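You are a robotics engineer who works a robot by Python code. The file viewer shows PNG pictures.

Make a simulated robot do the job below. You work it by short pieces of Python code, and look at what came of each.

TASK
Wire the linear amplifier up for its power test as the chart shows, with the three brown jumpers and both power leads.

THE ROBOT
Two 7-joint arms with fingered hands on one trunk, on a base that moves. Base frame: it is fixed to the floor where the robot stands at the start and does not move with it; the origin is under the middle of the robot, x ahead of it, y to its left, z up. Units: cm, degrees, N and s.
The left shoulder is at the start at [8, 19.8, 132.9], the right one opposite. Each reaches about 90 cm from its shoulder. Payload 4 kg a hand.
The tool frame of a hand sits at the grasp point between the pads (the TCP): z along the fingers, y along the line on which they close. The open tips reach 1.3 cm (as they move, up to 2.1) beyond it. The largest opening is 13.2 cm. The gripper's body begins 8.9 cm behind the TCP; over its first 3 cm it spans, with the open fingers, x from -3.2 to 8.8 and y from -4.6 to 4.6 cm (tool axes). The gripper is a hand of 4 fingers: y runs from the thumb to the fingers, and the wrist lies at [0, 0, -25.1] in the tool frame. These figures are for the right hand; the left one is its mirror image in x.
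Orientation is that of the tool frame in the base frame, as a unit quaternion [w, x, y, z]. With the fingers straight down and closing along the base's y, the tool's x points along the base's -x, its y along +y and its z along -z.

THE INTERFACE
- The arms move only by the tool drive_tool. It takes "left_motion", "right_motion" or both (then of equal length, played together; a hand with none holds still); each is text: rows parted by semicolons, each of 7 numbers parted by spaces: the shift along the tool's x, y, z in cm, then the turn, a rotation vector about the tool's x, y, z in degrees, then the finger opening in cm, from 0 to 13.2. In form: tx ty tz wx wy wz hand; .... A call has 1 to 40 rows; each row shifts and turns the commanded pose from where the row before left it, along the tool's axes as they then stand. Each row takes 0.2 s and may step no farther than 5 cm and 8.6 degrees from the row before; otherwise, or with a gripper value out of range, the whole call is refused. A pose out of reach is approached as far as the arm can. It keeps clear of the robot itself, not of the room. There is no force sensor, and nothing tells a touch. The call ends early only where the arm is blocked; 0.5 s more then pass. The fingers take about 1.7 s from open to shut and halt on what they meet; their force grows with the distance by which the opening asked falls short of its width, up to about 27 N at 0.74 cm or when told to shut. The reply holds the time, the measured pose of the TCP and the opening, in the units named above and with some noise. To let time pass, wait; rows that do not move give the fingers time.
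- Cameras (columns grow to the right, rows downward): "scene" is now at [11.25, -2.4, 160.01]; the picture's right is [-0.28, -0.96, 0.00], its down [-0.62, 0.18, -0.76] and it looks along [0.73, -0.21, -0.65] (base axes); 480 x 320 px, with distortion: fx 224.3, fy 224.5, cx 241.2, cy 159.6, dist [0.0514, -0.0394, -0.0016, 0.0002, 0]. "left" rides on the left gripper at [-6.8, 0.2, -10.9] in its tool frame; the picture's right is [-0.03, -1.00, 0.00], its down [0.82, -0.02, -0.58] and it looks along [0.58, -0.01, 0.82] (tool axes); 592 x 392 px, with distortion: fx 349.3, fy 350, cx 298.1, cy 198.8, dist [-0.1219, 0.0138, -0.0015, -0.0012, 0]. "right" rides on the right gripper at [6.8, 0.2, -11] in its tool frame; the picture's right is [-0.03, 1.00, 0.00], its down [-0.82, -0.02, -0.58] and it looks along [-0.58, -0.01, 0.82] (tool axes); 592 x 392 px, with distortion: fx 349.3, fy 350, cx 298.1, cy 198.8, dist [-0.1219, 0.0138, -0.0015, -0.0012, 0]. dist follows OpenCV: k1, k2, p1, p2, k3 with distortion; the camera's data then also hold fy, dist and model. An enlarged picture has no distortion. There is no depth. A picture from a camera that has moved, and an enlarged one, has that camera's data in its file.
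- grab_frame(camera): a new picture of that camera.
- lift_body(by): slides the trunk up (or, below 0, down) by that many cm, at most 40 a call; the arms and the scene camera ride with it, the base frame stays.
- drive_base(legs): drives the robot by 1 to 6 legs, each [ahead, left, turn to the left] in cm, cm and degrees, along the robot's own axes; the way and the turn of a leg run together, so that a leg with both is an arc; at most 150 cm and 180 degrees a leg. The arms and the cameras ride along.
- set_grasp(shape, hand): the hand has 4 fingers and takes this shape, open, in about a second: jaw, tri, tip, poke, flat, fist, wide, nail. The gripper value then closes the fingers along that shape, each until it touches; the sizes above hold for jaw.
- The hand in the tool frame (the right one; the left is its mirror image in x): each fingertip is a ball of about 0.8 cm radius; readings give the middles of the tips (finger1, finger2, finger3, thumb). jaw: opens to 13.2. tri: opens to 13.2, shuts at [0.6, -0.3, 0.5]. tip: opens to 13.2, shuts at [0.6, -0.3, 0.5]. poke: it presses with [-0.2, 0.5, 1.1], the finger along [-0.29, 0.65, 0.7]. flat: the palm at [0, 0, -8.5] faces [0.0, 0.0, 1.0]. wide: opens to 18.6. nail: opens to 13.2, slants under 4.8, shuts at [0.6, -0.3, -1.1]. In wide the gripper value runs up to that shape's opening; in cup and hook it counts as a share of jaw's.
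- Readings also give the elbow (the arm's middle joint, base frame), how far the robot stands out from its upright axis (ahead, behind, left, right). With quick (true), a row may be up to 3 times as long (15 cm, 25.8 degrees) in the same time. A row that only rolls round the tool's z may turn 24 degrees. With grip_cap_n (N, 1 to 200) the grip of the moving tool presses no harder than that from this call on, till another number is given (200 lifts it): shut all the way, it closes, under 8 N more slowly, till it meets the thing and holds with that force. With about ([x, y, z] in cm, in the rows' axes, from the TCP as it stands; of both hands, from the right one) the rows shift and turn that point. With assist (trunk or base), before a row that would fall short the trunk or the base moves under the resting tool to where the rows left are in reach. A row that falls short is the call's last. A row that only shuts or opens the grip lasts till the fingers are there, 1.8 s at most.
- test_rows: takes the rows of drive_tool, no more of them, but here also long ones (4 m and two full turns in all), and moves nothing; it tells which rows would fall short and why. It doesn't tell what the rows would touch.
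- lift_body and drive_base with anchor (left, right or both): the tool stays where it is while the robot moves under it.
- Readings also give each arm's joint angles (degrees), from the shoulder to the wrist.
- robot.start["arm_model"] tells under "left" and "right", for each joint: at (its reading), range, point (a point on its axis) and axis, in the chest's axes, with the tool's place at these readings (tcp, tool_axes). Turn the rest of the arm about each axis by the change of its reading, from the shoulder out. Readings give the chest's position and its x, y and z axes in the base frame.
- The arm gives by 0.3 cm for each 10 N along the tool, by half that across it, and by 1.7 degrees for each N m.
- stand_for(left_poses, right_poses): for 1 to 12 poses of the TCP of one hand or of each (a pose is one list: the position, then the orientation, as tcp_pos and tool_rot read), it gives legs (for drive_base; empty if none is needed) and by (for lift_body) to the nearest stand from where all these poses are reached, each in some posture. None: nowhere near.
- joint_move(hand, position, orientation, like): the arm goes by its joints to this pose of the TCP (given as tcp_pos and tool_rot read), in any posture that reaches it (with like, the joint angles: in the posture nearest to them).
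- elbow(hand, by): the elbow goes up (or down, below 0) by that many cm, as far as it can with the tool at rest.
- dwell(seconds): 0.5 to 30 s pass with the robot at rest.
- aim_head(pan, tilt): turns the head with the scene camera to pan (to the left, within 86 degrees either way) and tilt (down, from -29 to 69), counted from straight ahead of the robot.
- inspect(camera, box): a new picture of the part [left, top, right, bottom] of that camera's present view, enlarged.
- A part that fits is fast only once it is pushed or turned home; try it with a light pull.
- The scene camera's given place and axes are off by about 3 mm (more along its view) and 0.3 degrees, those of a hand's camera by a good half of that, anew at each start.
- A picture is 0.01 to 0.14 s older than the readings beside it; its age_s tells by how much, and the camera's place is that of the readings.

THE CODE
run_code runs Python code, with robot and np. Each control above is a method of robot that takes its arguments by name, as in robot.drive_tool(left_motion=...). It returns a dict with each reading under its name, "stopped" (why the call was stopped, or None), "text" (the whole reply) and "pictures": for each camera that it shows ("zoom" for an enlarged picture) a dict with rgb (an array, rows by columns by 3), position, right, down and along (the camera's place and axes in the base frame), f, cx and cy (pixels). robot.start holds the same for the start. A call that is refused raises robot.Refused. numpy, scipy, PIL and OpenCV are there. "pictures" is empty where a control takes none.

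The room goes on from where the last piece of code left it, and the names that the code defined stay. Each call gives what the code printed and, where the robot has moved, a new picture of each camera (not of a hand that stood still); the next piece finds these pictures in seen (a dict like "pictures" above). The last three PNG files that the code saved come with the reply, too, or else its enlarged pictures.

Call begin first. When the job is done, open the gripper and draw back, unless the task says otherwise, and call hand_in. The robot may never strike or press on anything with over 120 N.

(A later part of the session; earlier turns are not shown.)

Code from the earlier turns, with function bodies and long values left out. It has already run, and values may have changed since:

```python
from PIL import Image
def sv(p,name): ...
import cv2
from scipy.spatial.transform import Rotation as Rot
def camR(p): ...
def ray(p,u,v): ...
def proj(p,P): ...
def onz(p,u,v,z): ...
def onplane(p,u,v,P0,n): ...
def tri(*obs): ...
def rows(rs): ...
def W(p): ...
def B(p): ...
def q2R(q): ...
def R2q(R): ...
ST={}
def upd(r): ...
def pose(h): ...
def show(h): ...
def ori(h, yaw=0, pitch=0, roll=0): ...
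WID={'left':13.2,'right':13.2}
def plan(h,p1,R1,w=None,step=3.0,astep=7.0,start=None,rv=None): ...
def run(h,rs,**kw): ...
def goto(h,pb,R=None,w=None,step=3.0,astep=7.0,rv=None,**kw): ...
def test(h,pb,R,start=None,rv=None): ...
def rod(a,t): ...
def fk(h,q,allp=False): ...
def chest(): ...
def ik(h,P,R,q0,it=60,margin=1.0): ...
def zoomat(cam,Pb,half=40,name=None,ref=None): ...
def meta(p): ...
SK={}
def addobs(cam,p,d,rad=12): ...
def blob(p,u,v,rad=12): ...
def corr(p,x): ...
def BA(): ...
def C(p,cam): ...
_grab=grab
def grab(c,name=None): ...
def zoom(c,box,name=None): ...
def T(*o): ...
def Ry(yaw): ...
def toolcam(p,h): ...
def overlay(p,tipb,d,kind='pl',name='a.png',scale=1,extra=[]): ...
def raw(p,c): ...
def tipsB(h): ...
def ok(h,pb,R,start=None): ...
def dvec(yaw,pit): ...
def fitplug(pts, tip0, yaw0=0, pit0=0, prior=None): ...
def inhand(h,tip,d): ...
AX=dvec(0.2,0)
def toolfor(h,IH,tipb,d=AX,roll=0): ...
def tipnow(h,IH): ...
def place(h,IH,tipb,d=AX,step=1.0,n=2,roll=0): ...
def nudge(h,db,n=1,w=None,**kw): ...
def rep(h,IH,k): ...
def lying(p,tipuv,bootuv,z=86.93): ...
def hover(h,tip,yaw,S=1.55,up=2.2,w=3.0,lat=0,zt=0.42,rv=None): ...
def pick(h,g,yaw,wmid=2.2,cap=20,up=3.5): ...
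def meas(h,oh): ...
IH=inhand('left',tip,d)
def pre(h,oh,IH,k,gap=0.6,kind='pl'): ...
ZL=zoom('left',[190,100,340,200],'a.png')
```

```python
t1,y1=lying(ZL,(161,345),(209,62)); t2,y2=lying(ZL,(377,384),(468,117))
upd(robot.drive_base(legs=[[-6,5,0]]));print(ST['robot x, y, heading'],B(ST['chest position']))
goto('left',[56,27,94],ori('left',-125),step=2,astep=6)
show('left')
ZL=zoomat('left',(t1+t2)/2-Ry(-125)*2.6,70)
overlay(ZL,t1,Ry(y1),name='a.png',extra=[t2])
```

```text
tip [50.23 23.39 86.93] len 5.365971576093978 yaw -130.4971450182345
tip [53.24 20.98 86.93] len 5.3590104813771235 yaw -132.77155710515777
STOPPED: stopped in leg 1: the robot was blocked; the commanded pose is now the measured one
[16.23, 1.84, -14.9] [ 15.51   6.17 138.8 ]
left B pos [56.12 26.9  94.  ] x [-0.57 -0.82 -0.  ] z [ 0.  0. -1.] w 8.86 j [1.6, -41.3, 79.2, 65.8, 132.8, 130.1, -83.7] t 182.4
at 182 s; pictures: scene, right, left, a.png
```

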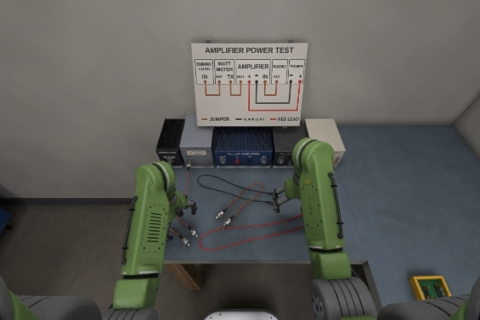

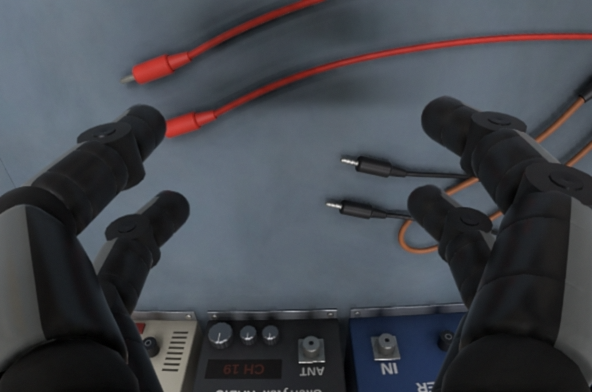

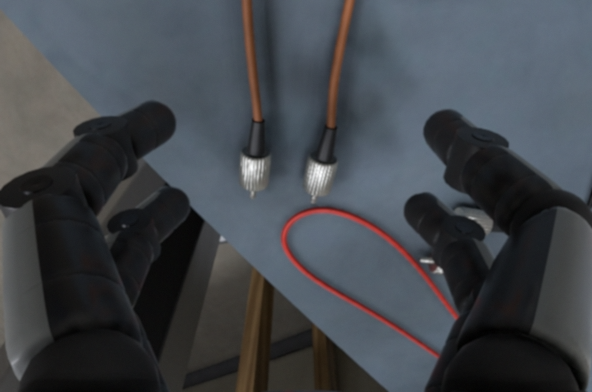

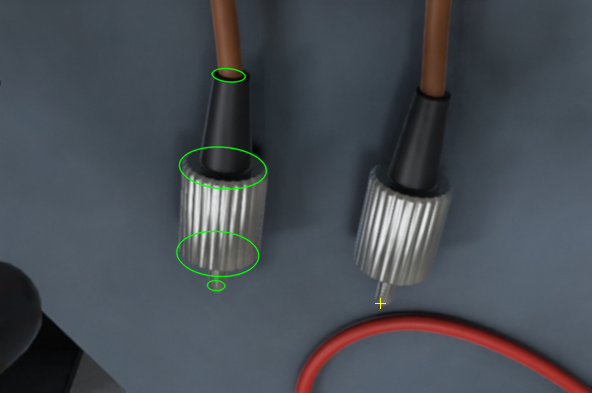

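```python
upd(robot.aim_head(pan=0,tilt=69));P1=grab('scene');Image.fromarray(cv2.resize(P1['rgb'],None,fx=2,fy=2)).save('a.png')
upd(robot.aim_head(pan=65,tilt=55));P2=grab('scene');Image.fromarray(cv2.resize(P2['rgb'],None,fx=2,fy=2)).save('b.png')
r=upd(robot.aim_head(pan=0,tilt=52));print(r['text'])
```

```text
time_s: 187.1
left_tcp_pos: [61.19, 11.43, 94.01]
left_tool_rot: [0.001, -0.344, 0.939, 0.0]
left_width: 8.86
left_shape: jaw
left_fingertips: [[-1.8, 5.32, 0.5], [1.85, 5.31, 0.62], [1.71, -5.29, 0.61], [-1.77, -5.35, 0.49]]
left_joint angles: [1.6, -41.3, 79.2, 65.8, 132.8, 130.1, -83.6]
left_elbow: [31.36, 18.32, 115.12]
right_tcp_pos: [55.36, -26.24, 97.91]
right_tool_rot: [-0.001, 0.131, 0.991, -0.001]
right_width: 8.94
right_shape: jaw
right_fingertips: [[1.8, 5.26, 0.61], [-1.76, 5.34, 0.57], [-1.81, -5.25, 0.7], [1.8, -5.27, 0.65]]
right_joint angles: [-4.0, -22.4, 64.5, 72.9, 114.7, 154.0, 29.2]
right_elbow: [26.5, -20.72, 113.33]
trunk travel left (down, up): [-80.0, 4.0]
robot x, y, heading: [16.19, 1.8, -14.9]
stands out: [50.8, 27.5, 29.2, 27.5]
chest position: [16.55, 1.8, 138.96]
chest axes: [[0.9667, -0.2561, -0.0014], [0.2561, 0.9667, -0.0001], [0.0014, -0.0003, 1.0]]
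head pan, tilt: [0.0, 52.1]
at 187 s; pictures: scene, a.png, b.png
```

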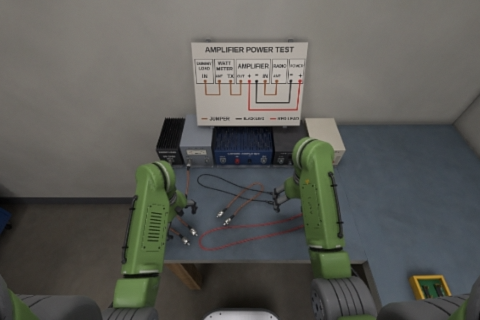

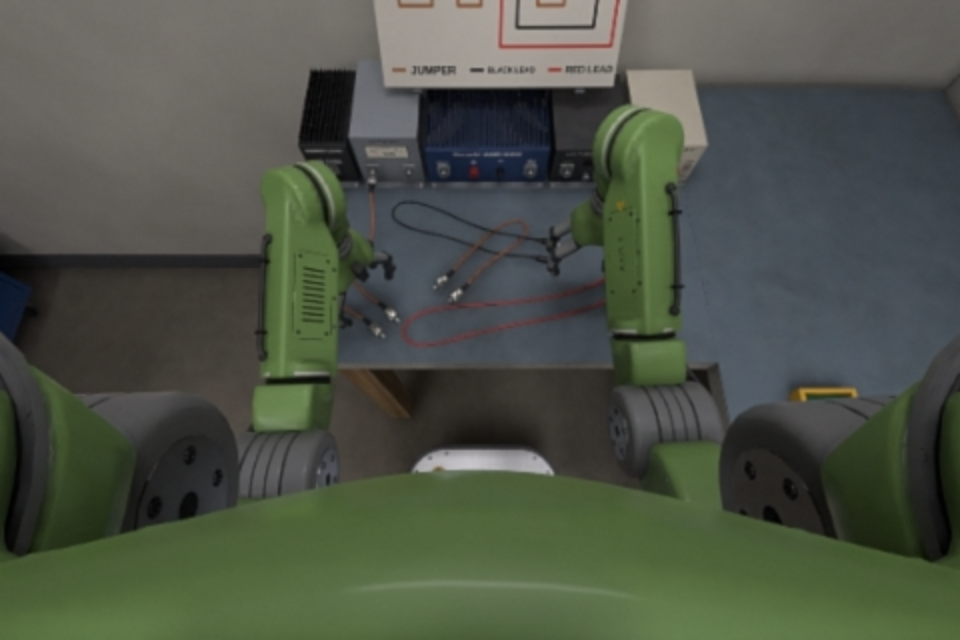

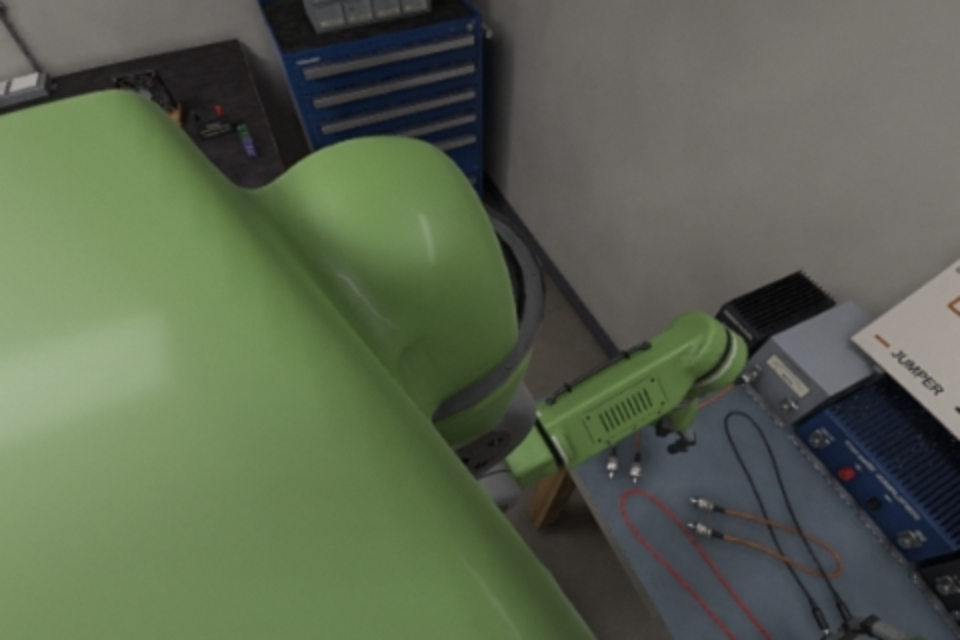

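```python
def sweephover(h,tip,yaw,side,w0=8.0,S=1.55,off=1.9,up=2.0):
    # side=+1: gap finger is on the hand's left (+n)
    g=tip-Ry(yaw)*(S+1.8)+[0,0,0.5]+Ry(yaw+90)*side*(off-(w0/2+0.8))
    goto(h,g+[0,0,up],ori(h,yaw),w=w0,step=1.5,astep=5)
    goto(h,g+[0,0,up],ori(h,yaw),w=w0)
    show(h);return g
print(ok('left',t1-Ry(y1)*3.35+[0,0,0.5]-Ry(y1+90)*2.9,ori('left',y1)))
g=sweephover('left',t1,y1,+1)
print(tipsB('left'))
```

```text
every row is in reach
left B pos [50.19 27.95 89.25] x [-0.65 -0.76  0.  ] z [-0.  0. -1.] w 7.95 j [4.4, -52.8, 74.3, 74.7, 139.9, 118.5, -85.4] t 189.7
[[47.73 32.42 88.7 ]
 [45.32 29.68 88.76]
 [52.63 23.45 88.71]
 [54.98 26.13 88.55]]
at 190 s; pictures: scene, left
```

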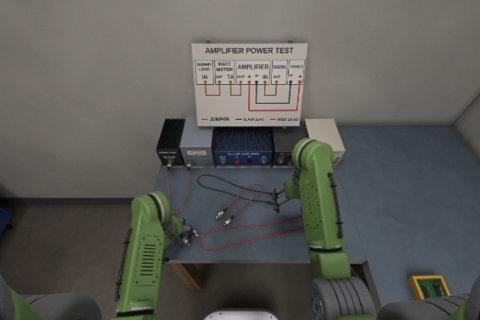

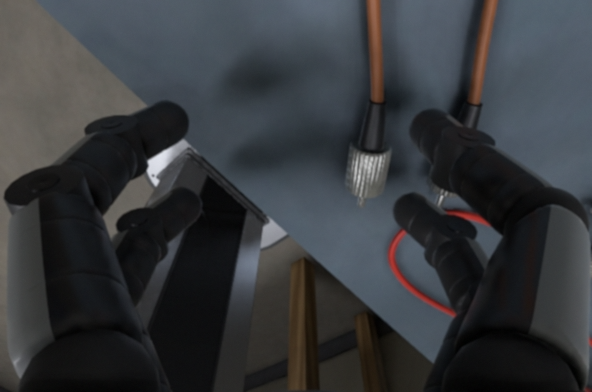

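```python
def sweep(h,g,yaw,ws=(7,6,5,4,3.2)):
    goto(h,g+[0,0,0.6],ori(h,yaw),step=0.7)
    goto(h,g,ori(h,yaw),step=0.7)
    for w in ws: run(h,[[0,0,0,0,0,0,w]])
    print(tipsB(h));show(h)
sweep('left',g,y1)
ZL=zoom('left',[180,90,420,250],'a.png')
```

```text
[[49.75 30.77 87.  ]
 [47.29 27.89 86.99]
 [50.9  24.96 87.  ]
 [53.18 27.77 87.05]]
left B pos [50.27 27.86 87.5 ] x [-0.65 -0.76 -0.  ] z [ 0.  0. -1.] w 3.08 j [4.1, -51.5, 71.8, 72.7, 142.8, 113.2, -81.6] t 196.4
at 196 s; pictures: scene, left, a.png
```

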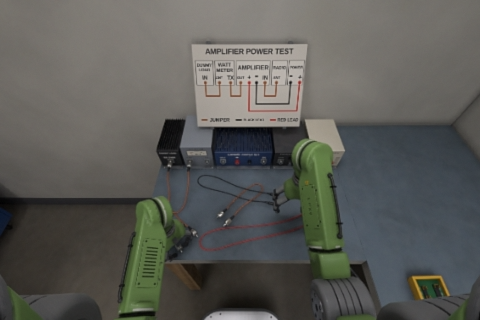

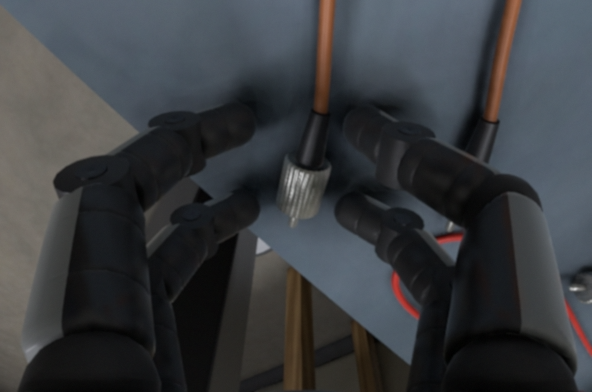

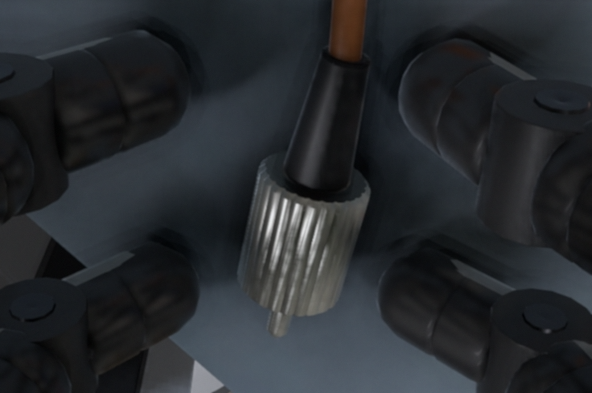

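```python
tip,yaw=lying(ZL,(277,335),(347,53))
g=tip-Ry(yaw)*(1.55+1.8)+[0,0,0.42]
print(g-B(pose('left')[0]))
pick('left',g,yaw,up=5)
ZL=zoom('left',[200,115,395,245],'a.png')
```

```text
tip [48.   25.7  86.93] len 5.409043296996439 yaw -140.12075541245835
[ 0.3  -0.01 -0.15]
grip [-0.05 -0.01  0.12] 1.42 [[-1.83, 0.85, 0.21], [1.88, 1.36, 0.47], [1.75, -1.41, 0.46], [-1.77, -0.91, 0.26]]
lifted 1.39 [[-1.83, 0.85, 0.21], [1.88, 1.36, 0.47], [1.75, -1.41, 0.46], [-1.77, -0.91, 0.26]]
at 201 s; pictures: scene, left, a.png
```

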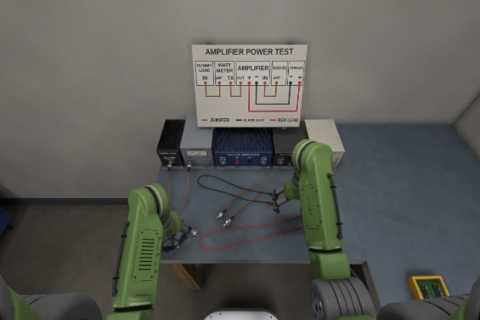

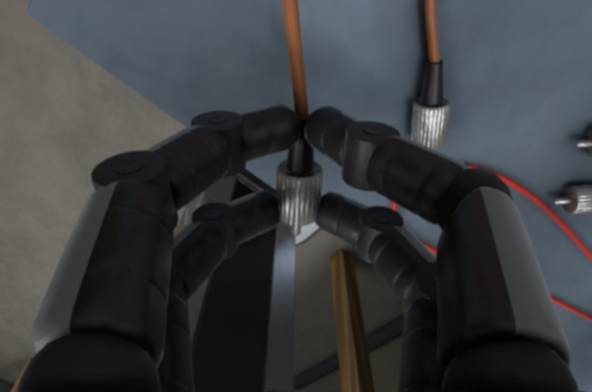

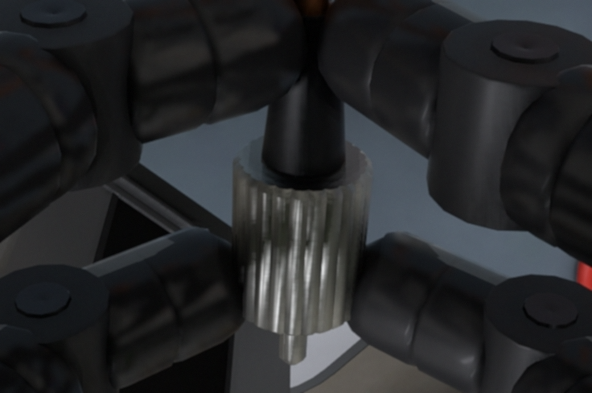

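```python
goto('left',[54,20,93],ori('left',-90),step=1.5,astep=6)
goto('left',[63,15,93],ori('left',0),step=1.5,astep=6)
show('left')
upd(robot.drive_base(legs=[[5,0,0]]));print(ST['robot x, y, heading'],B(ST['chest position']))
goto('left',[68,14,90.8],ori('left',0),step=1.5,astep=6)
show('left');show('right');print(ST['left_fingertips'])
print(ok('right',[74,-2,94],ori('right',84,22)))
```

```text
left B pos [62.9  14.98 93.17] x [1. 0. 0.] z [ 0.  0. -1.] w 1.39 j [-15.5, -9.8, 49.0, 67.6, 129.1, 135.5, 54.7] t 207.1
[21.26, 0.52, -15.0] [ 20.99   5.92 140.3 ]
  off by [-0.36 -0.03  0.28] 0.17569341666089405
left B pos [67.64 13.97 91.08] x [1. 0. 0.] z [ 0.  0. -1.] w 1.39 j [-16.9, -9.1, 46.1, 66.3, 133.0, 129.5, 60.1] t 209.6
right B pos [ 65.09 -11.11  97.88] x [-1.    0.01 -0.  ] z [ 0. -0. -1.] w 8.94 j [-4.0, -22.2, 62.0, 73.6, 118.5, 149.5, 32.9] t 209.6
[[-1.81, 0.67, 0.14], [1.88, 1.36, 0.47], [1.75, -1.41, 0.46], [-1.77, -0.91, 0.26]]
every row is in reach
at 210 s; pictures: scene, right, left
```

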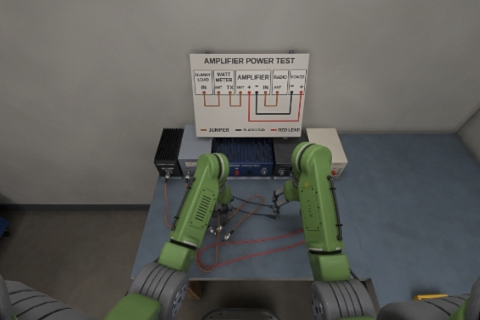

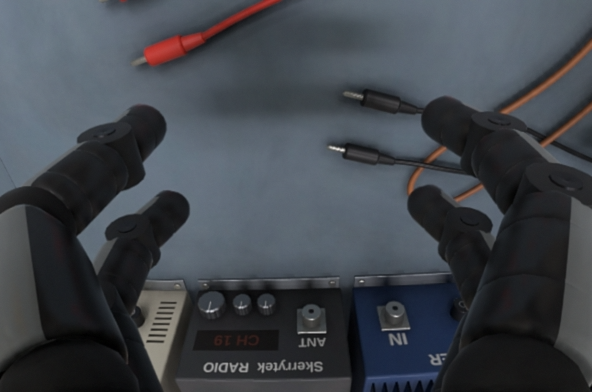

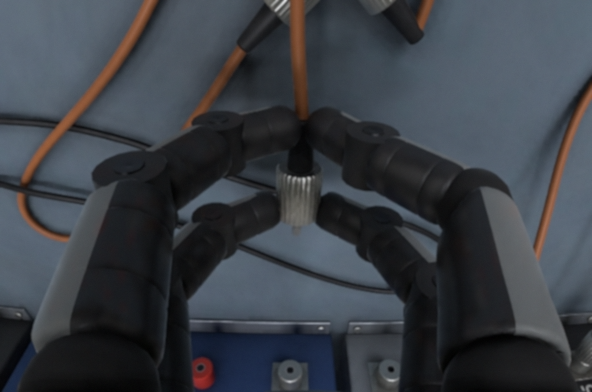

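```python
goto('right',[74,-2,94],ori('right',84,22),step=2,astep=6)
upd(robot.dwell(seconds=0.5))
ZR,ZL=meas('left','right')
```

```text
at 214 s; pictures: scene, right, a.png, b.png
```

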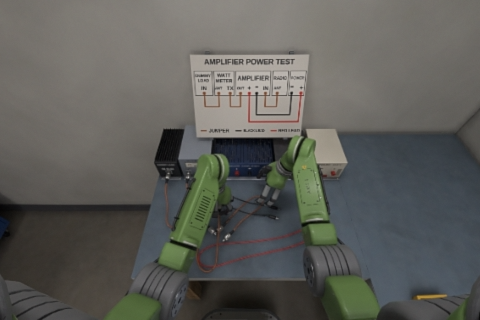

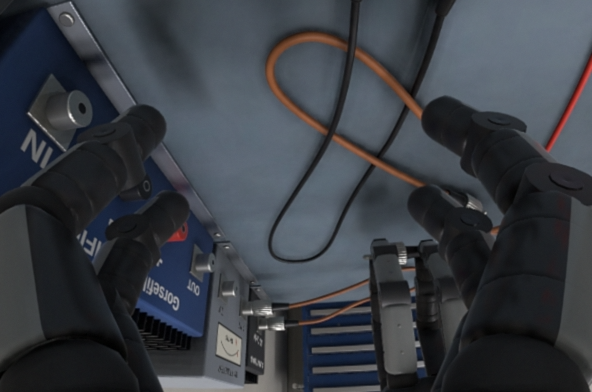

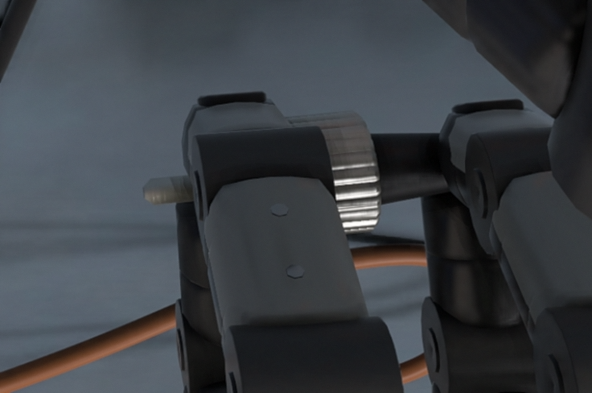

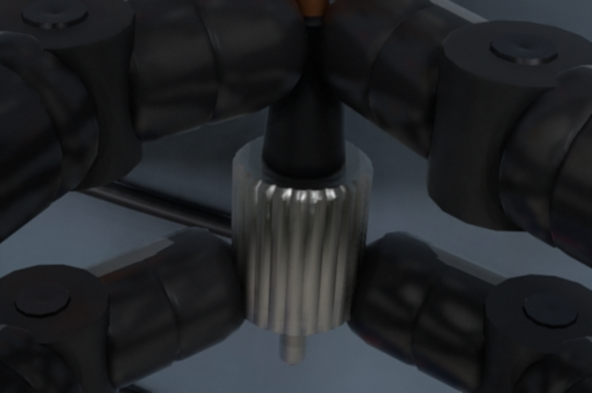

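```python
TC={}
for h in ['left','right']:
    ps=[];Rs=[]
    for i in range(2):
        r=run(h,[[0,0,0,0,0,0,WID[h]]])
        p=r['pictures'].get(h)
        if p is None: p=_grab(h)
        q=toolcam(C(p,h),h);ps.append(q['position']);Rs.append(camR(q));print(h,q['position'],q['along'])
    TC[h]=(np.mean(ps,0),Rot.from_matrix(Rs).mean().as_matrix())
def picpose(p,h):
    R=camR(p)@TC[h][1].T; return p['position']-R@TC[h][0],R
def inhand2(h,p,tip,d):
    P,R=picpose(p,h); return R.T@(W(tip)-P),R.T@W(d)
def tippic(h,p,IH):
    P,R=picpose(p,h); return B(P+R@IH[0]),B(R@IH[1])
print(picpose(ZL,'left')[0],pose('left')[0])
tip,d=fitplug([(ZR,143,191,0),(ZR,435,164,None),(ZR,365,171,None),(ZL,292,354,0.1),(ZL,303,164,3.35),(ZL,313,8,None)],[71,14,90.4])
IH=inhand2('left',ZL,tip,d);print(IH)
def pre(h,oh,IH,k,gap=0.6,kind='pl'):
    place(h,IH,SK[k]-AX*gap,n=2)
    upd(robot.dwell(seconds=0.5))
    return chk(h,oh,IH,k,kind)
def chk(h,oh,IH,k,kind='pl'):
    ZH=zoomat(h,SK[k]-[0.7,0,0],45)
    t,d=tippic(h,ZH,IH);print('by picture',t-SK[k])
    overlay(ZH,t,d,kind,name='b.png',extra=[SK[k]])
    ZO=None
    if oh:
        ZO=zoomat(oh,SK[k]-[1.5,0,0],36);overlay(ZO,t,d,kind,name='a.png',extra=[SK[k]])
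    return ZO,ZH
ZR,ZL=pre('left','right',IH,'out',0.8)
```

```text
left [ -7.08   0.17 -11.09] [ 0.58 -0.01  0.81]
left [ -7.08   0.17 -11.08] [ 0.58 -0.01  0.81]
right [  6.65   0.25 -10.85] [-0.58 -0.01  0.82]
right [  6.65   0.26 -10.85] [-0.58 -0.01  0.81]
[69.18 -3.88 91.02] [68.99 -4.01 91.1 ]
fit [70.86 14.14 90.63 -1.46  2.13] res [-0.09  0.02  0.03  0.02 -0.02  0.    0.   -0.1  -0.01]
(array([3.03, 0.02, 0.39]), array([ 1.  ,  0.03, -0.04]))
tip [82.5  14.11 90.25] err [ 0.2   0.12 -0.09] dir [ 0.23 -0.27]
by picture [-0.65  0.06  0.1 ]
at 219 s; pictures: scene, left, b.png, a.png
```

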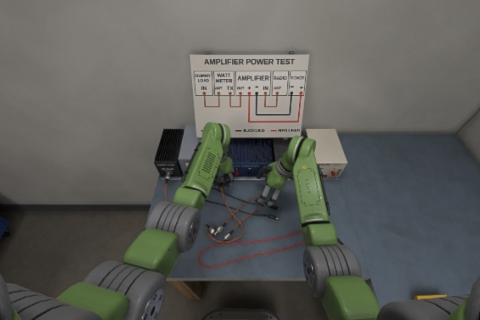

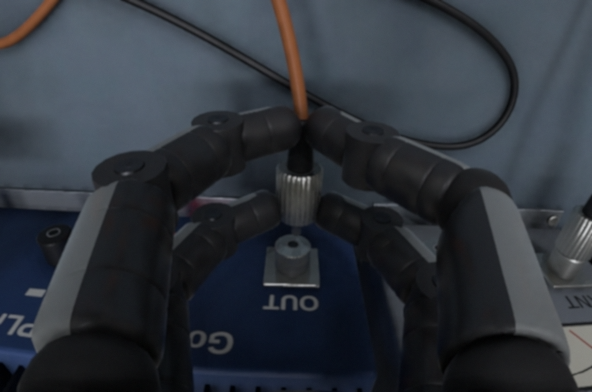

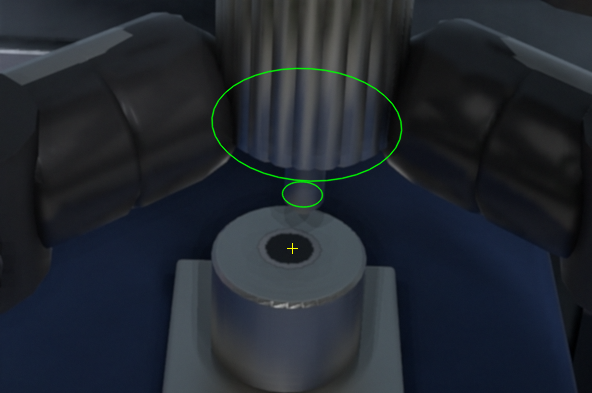

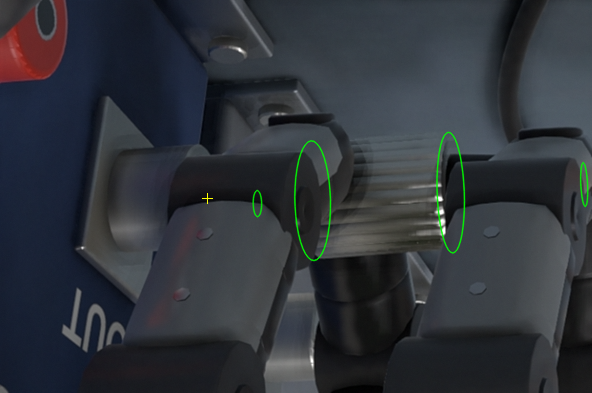

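```python
nudge('left',[0.2,-0.13,-0.11]);rep('left',IH,'out')
ZL=zoomat('left',SK['out']-[0.7,0,0],45,'a.png')
for i in range(3):
    nudge('left',AX*0.28);rep('left',IH,'out')
ZL=zoomat('left',SK['out']-[0.7,0,0],45,'b.png')
```

```text
tip-socket [-0.5  -0.05 -0.1 ] dir [ 0.23 -0.27] w 1.36
tip-socket [-0.23  0.06  0.06] dir [ 0.23 -0.27] w 1.36
tip-socket [ 0.03 -0.14  0.02] dir [ 0.11 -0.4 ] w 1.34
tip-socket [ 0.2  -0.03 -0.09] dir [ 0.11 -0.4 ] w 1.32
at 222 s; pictures: scene, left, a.png, b.png
```

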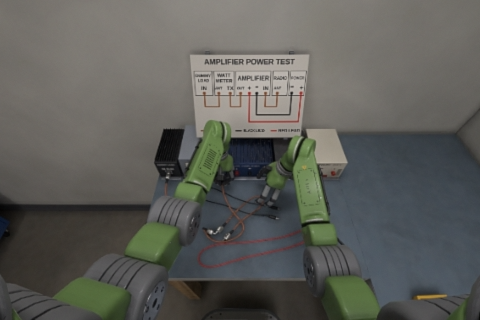

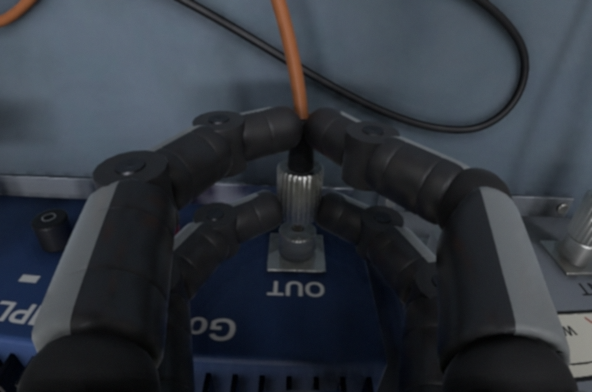

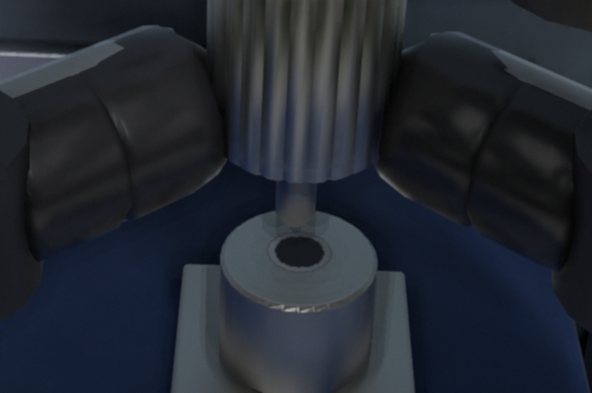

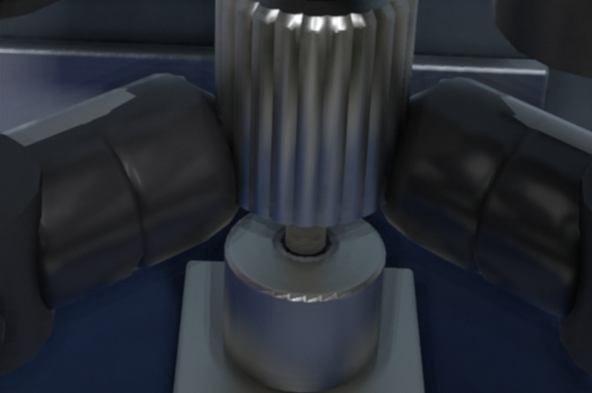

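```python
for i in range(6):
    nudge('left',AX*0.2);rep('left',IH,'out')
ZL=zoomat('left',SK['out']-[0.7,0,0],45,'b.png')
```

```text
tip-socket [ 0.32 -0.06 -0.09] dir [ 0.23 -0.4 ] w 1.32
tip-socket [ 0.41 -0.14 -0.06] dir [ 0.23 -0.51] w 1.32
tip-socket [ 0.5  -0.01 -0.08] dir [ 0.34 -0.51] w 1.32
tip-socket [ 0.63 -0.06 -0.21] dir [ 0.34 -0.72] w 1.32
tip-socket [ 0.97 -0.04  0.  ] dir [ 0.34 -0.53] w 1.32
tip-socket [ 1.14 -0.11 -0.02] dir [ 0.23 -0.62] w 1.32
at 225 s; pictures: scene, left, b.png
```

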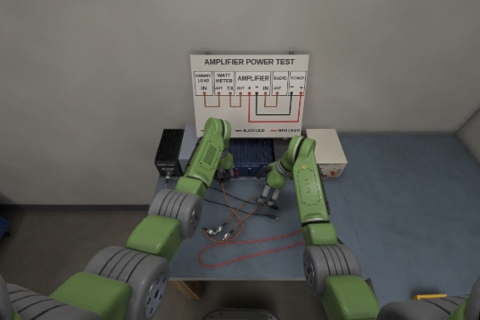

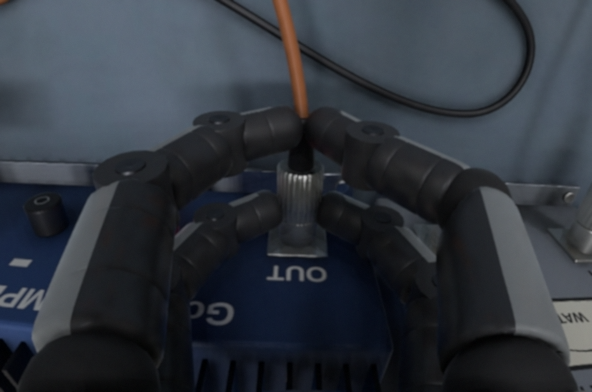

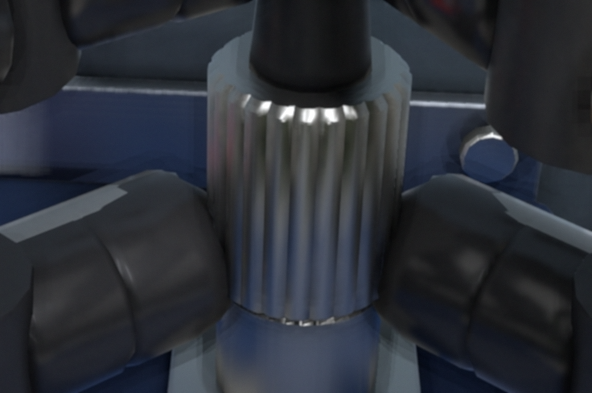

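```python
def finish(h,IH,k,back=0.8,w=3.0,extra=0.15):
    nudge(h,AX*extra);rep(h,IH,k)
    nudge(h,-AX*back,n=4);rep(h,IH,k)
    zoomat(h,SK[k]-[0.7,0,0],45,'c.png')
    nudge(h,AX*0.45,n=2);nudge(h,-AX*0.25)
    run(h,[[0,0,0,0,0,0,w]]*2);rep(h,IH,k)
    nudge(h,[-0.5,0,4.5],n=4)
finish('left',IH,'out')
goto('left',[66,27,98],ori('left',0),step=2,w=9)
ZR=zoomat('right',SK['out']-[1.5,0,0],40,'a.png')
goto('right',[66,-16,98],ori('right',0,0),step=2,astep=6)
ZS=zoomat('scene',[62,18,87],45,'b.png')
```

```text
tip-socket [ 1.15 -0.1  -0.02] dir [ 0.23 -0.62] w 1.32
tip-socket [ 1.09 -0.09  0.03] dir [ 0.11 -0.27] w 1.32
tip-socket [ 1.12 -0.11  0.03] dir [ 0.23 -0.27] w 3.03
  off by [ 0.15  0.23 -0.2 ] 0.4185344526350198
at 237 s; pictures: scene, right, left, c.png, a.png, b.png
```

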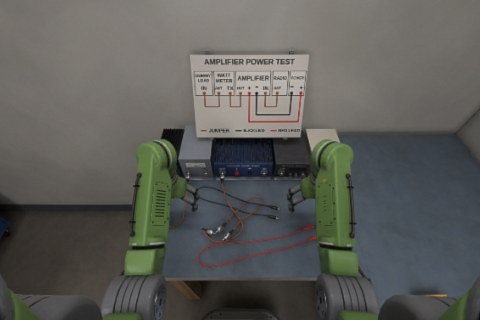

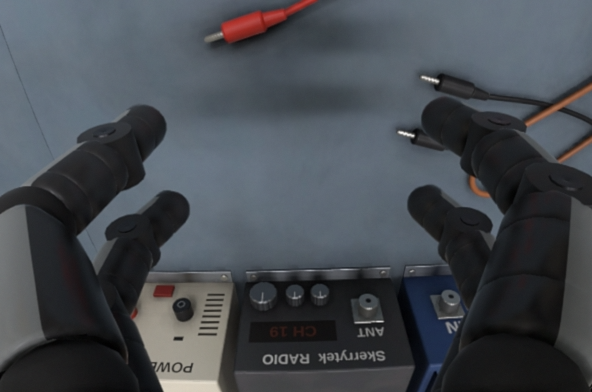

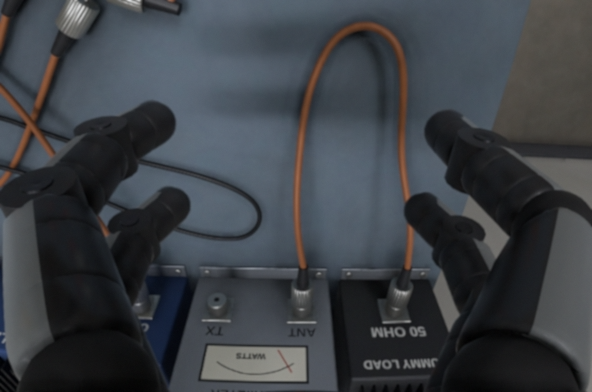

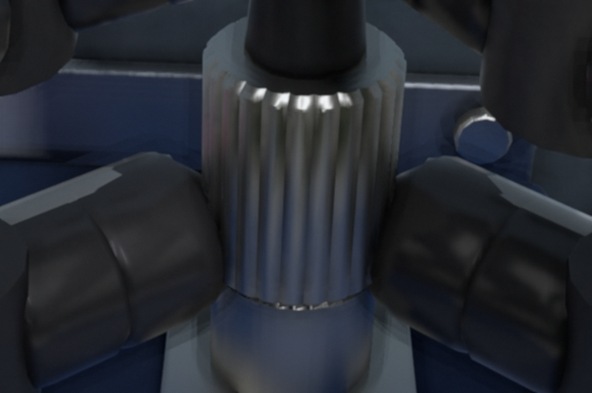

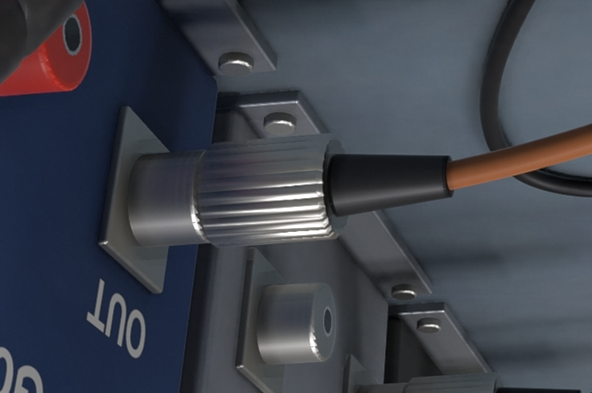

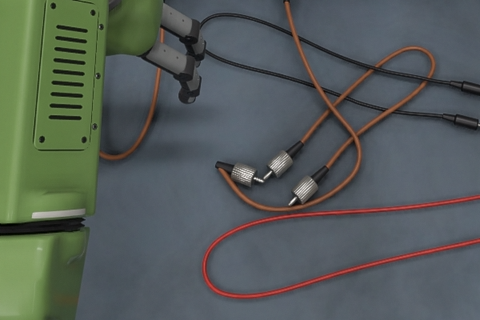

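```python
t,y=lying(ZS,(264,181),(217,164))
goto('left',[60,18,96],ori('left',-60),step=2,astep=6)
goto('left',[59,17,94],ori('left',-110),step=2,astep=6)
show('left')
ZL=zoomat('left',t-Ry(y)*2.6,90,'a.png')
```

```text
tip [59.88 15.34 86.93] len 5.220268001194146 yaw -109.4876931472722
  off by [-0.33 -0.01  0.03] 0.3873064498211606
left B pos [59.12 16.92 93.93] x [-0.34 -0.94 -0.  ] z [ 0.  0. -1.] w 8.87 j [-16.4, -40.8, 74.4, 68.3, 134.7, 127.0, -48.8] t 242.2
at 242 s; pictures: scene, left, a.png
```

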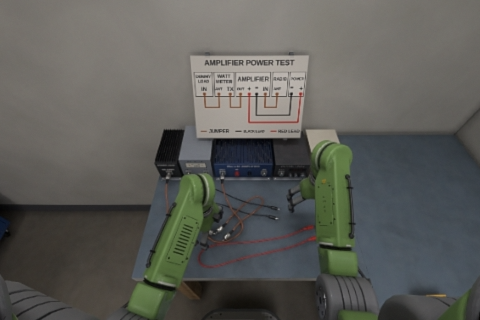

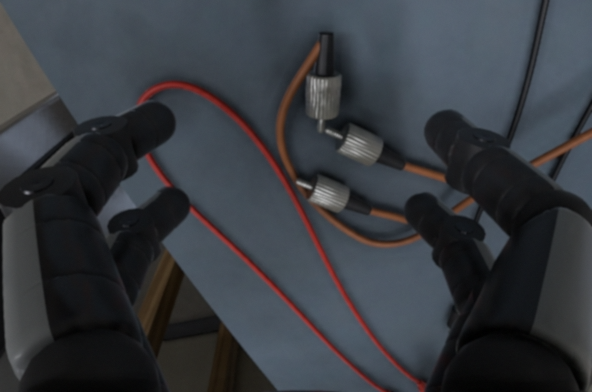

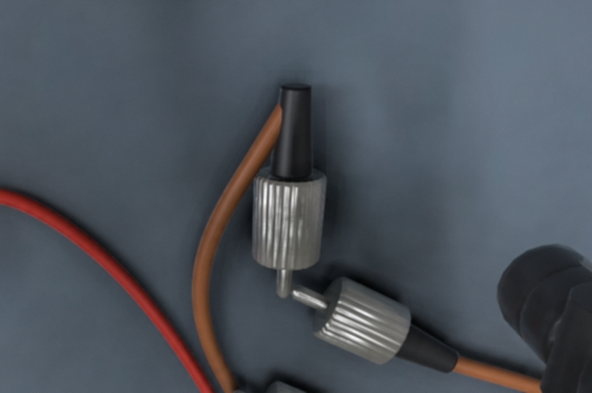

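```python
tip,yaw=lying(ZL,(283,296),(296,86))
g=hover('left',tip,yaw,S=1.7,w=4.8,zt=0.5,lat=-0.2)
ZL=zoom('left',[130,60,460,280],'a.png')
```

```text
tip [59.79 15.11 86.93] len 5.3387861561665755 yaw -109.67228665299699
at 244 s; pictures: scene, left, a.png
```

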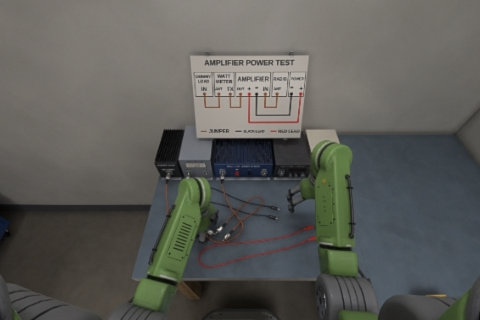

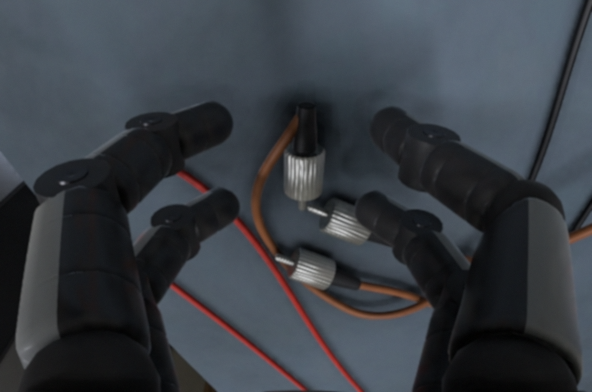

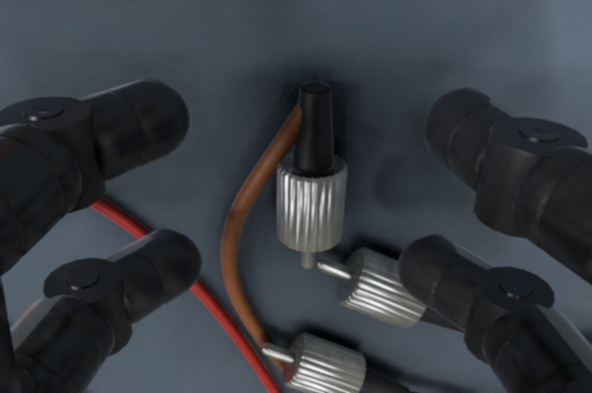

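```python
goto('left',g+[0,0,0.6],ori('left',yaw),step=0.7)
goto('left',g+[0,0,0.05],ori('left',yaw),step=0.7)
run('left',[[0,0,0,0,0,0,4.0]])
nudge('left',Ry(yaw+90)*0.2,w=3.2)
run('left',[[0,0,0,0,0,0,2.4]])
zoom('left',[180,90,420,250],'a.png')
run('left',[[0,0,0,0,0,0,1.0]]*2)
print(ST['left_width'],ST['left_fingertips'])
zoom('left',[180,90,420,250],'b.png')
```

```text
1.04 [[-1.82, 0.79, 0.28], [1.79, 0.91, 0.35], [1.71, -0.78, 0.28], [-1.8, -0.9, 0.4]]
at 249 s; pictures: scene, left, a.png, b.png
```

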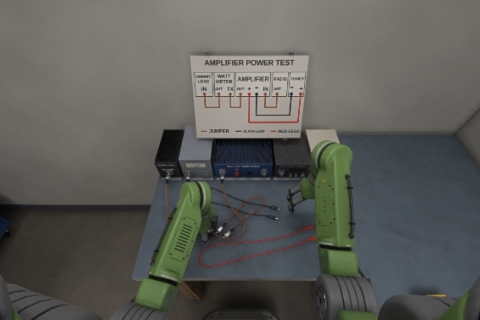

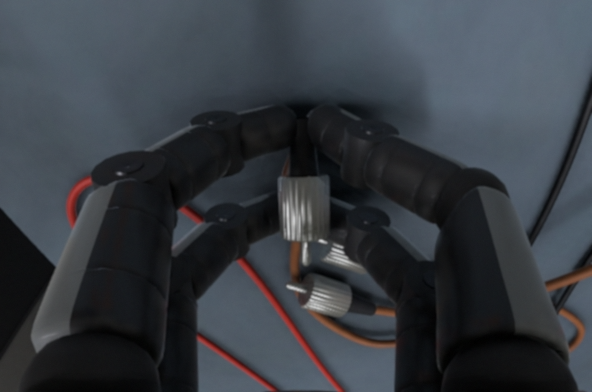

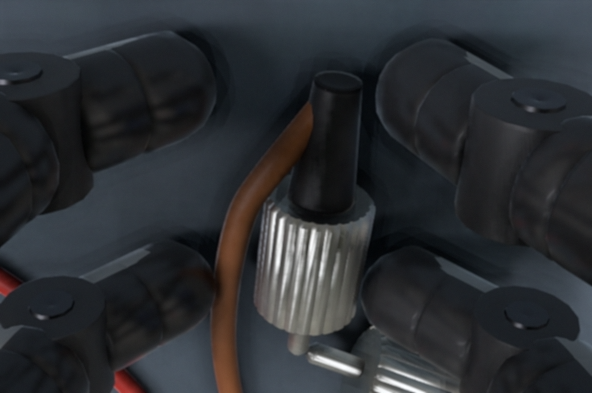

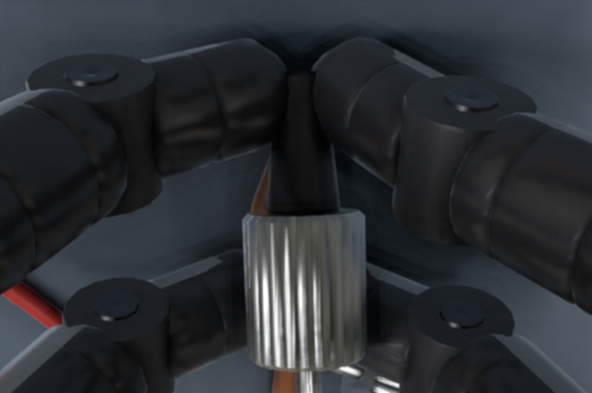

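```python
run('left',[[0,0,0,0,0,0,0]]*2,grip_cap_n=10)
print(ST['left_width'],ST['left_fingertips'])
zoom('left',[180,90,420,290],'a.png')
nudge('left',[0,0,1.5],n=3)
print(ST['left_width'],ST['left_fingertips'])
zoom('left',[180,90,420,290],'b.png')
```

```text
0.56 [[-1.73, 0.78, 0.4], [1.77, 0.78, 0.47], [1.71, -0.78, 0.28], [-1.92, -0.96, 0.48]]
0.57 [[-1.73, 0.78, 0.4], [1.77, 0.78, 0.47], [1.71, -0.78, 0.28], [-1.92, -0.96, 0.48]]
at 251 s; pictures: scene, left, a.png, b.png
```

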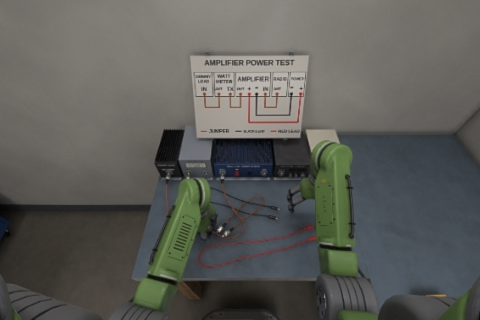

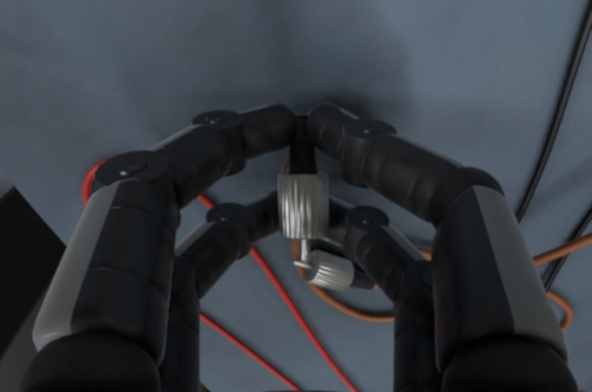

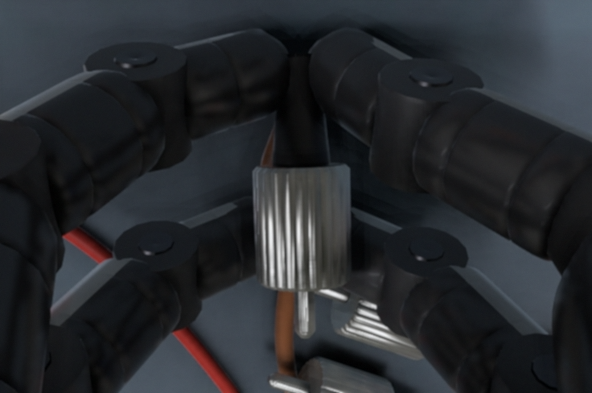

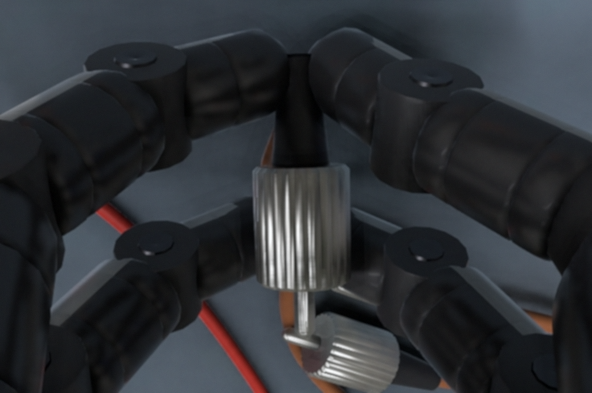

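```python
nudge('left',[0,0,3],n=3)
goto('left',[60,19,92],ori('left',-50),step=1.0,astep=5)
goto('left',[60,21,91],ori('left',10),step=1.0,astep=5)
goto('left',[66,21,88.5],ori('left',10),step=0.8,astep=5)
show('left');print(ST['left_fingertips'])
zoom('left',[130,60,460,280],'a.png')
```

```text
left B pos [65.87 20.92 88.54] x [ 0.99  0.17 -0.  ] z [-0.  0. -1.] w 0.61 j [-7.4, -14.4, 43.0, 71.4, 136.6, 124.3, 63.4] t 260.1
[[-1.73, 0.78, 0.4], [1.77, 0.78, 0.47], [1.71, -0.78, 0.28], [-1.92, -0.96, 0.48]]
at 260 s; pictures: scene, left, a.png
```

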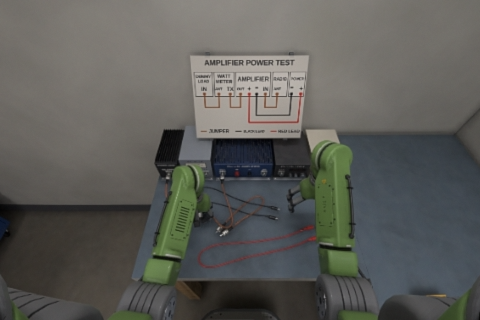

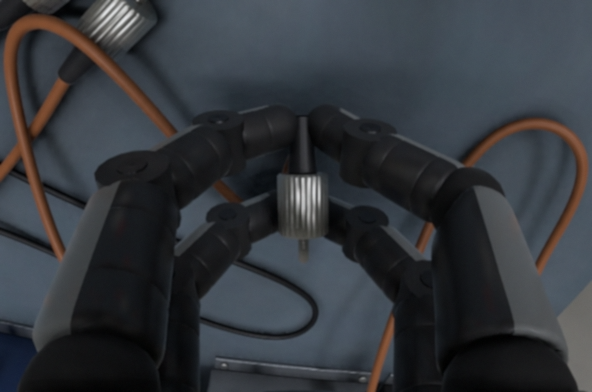

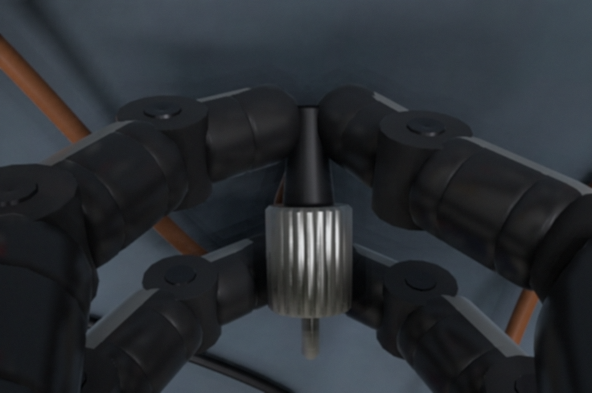

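```python
nudge('left',[0,0,-0.5])
for w in [1.0,1.6,2.2,3.2]:
    run('left',[[0,0,0,0,0,0,w]]*2)
zoom('left',[130,60,460,280],'a.png')
nudge('left',[0,0,3],n=3,w=5)
ZL=zoom('left',[130,60,460,280],'b.png')
```

```text
at 265 s; pictures: scene, left, a.png, b.png
```

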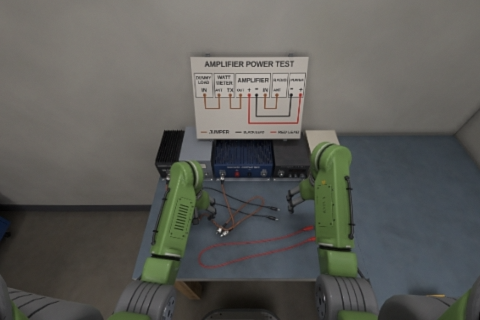

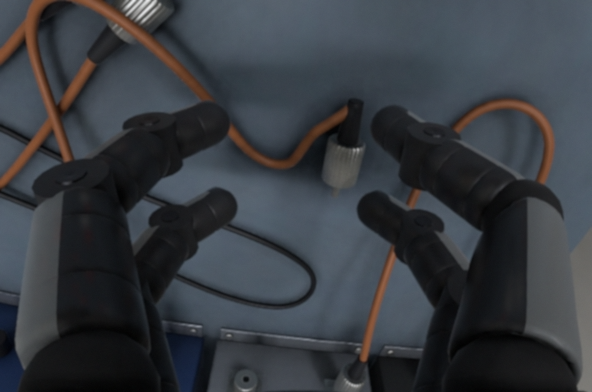

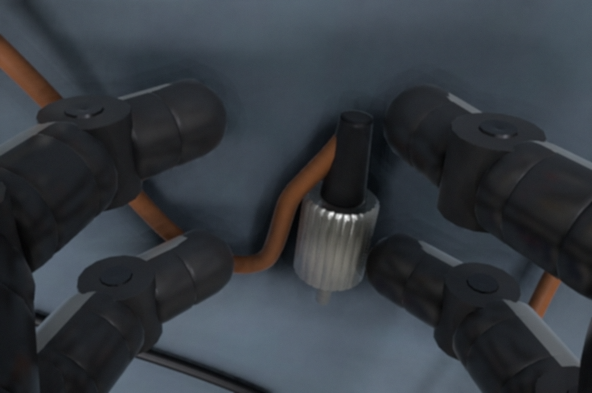

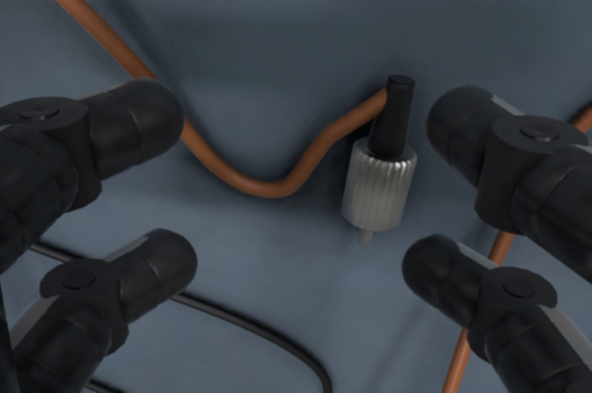

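```python
upd(robot.dwell(seconds=5))
ZL=zoom('left',[130,60,460,280],'b.png')
```

```text
at 270 s; pictures: scene, b.png
```

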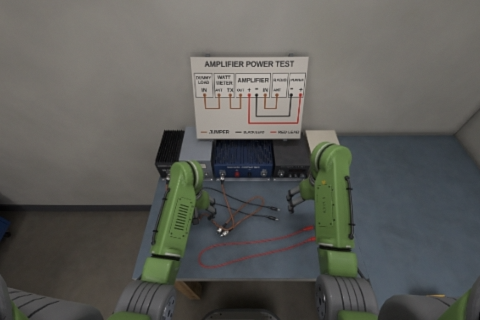

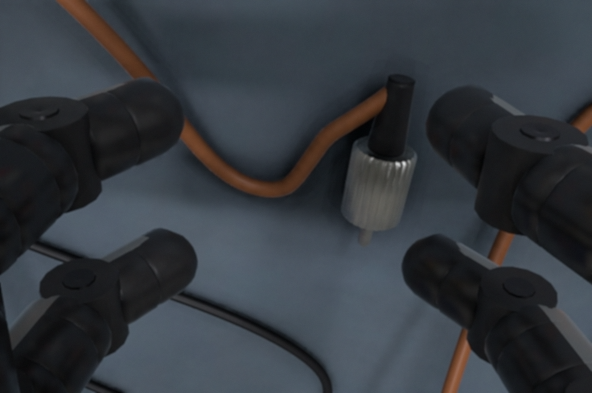

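```python
tip,yaw=lying(ZL,(364,243),(402,80))
cab=np.array([B(onz(ZL,*uv,86.3)) for uv in [(330,135),(300,172),(275,190),(240,180),(200,148),(130,65)]])
print([((tip-c)@Ry(yaw),(c-tip)@Ry(yaw+90)) for c in cab])
blk=np.array([B(onz(ZL,*uv,86.2)) for uv in [(180,297),(260,328),(310,358)]])
print(np.array([((tip-c)@Ry(yaw),(c-tip)@Ry(yaw+90)) for c in blk]))
g=hover('left',tip,yaw,S=0.2,w=3.4,zt=0.42,lat=-0.25)
zoom('left',[130,60,460,280],'a.png')
```

```text
tip [69.1  23.71 86.93] len 5.2454580471424235 yaw 3.676848048812306
[(np.float64(3.179737152923493), np.float64(-1.5539016686234168)), (np.float64(1.8770904942538538), np.float64(-2.257543792412682)), (np.float64(1.162615502992569), np.float64(-2.936532845000081)), (np.float64(1.370023107288874), np.float64(-4.022281597406348)), (np.float64(2.279047855426911), np.float64(-5.2555182613747125)), (np.float64(4.490277489603361), np.float64(-7.195905155382767))]
[[-3.61 -5.79]
 [-4.71 -2.88]
 [-6.   -0.86]]
at 272 s; pictures: scene, left, a.png
```

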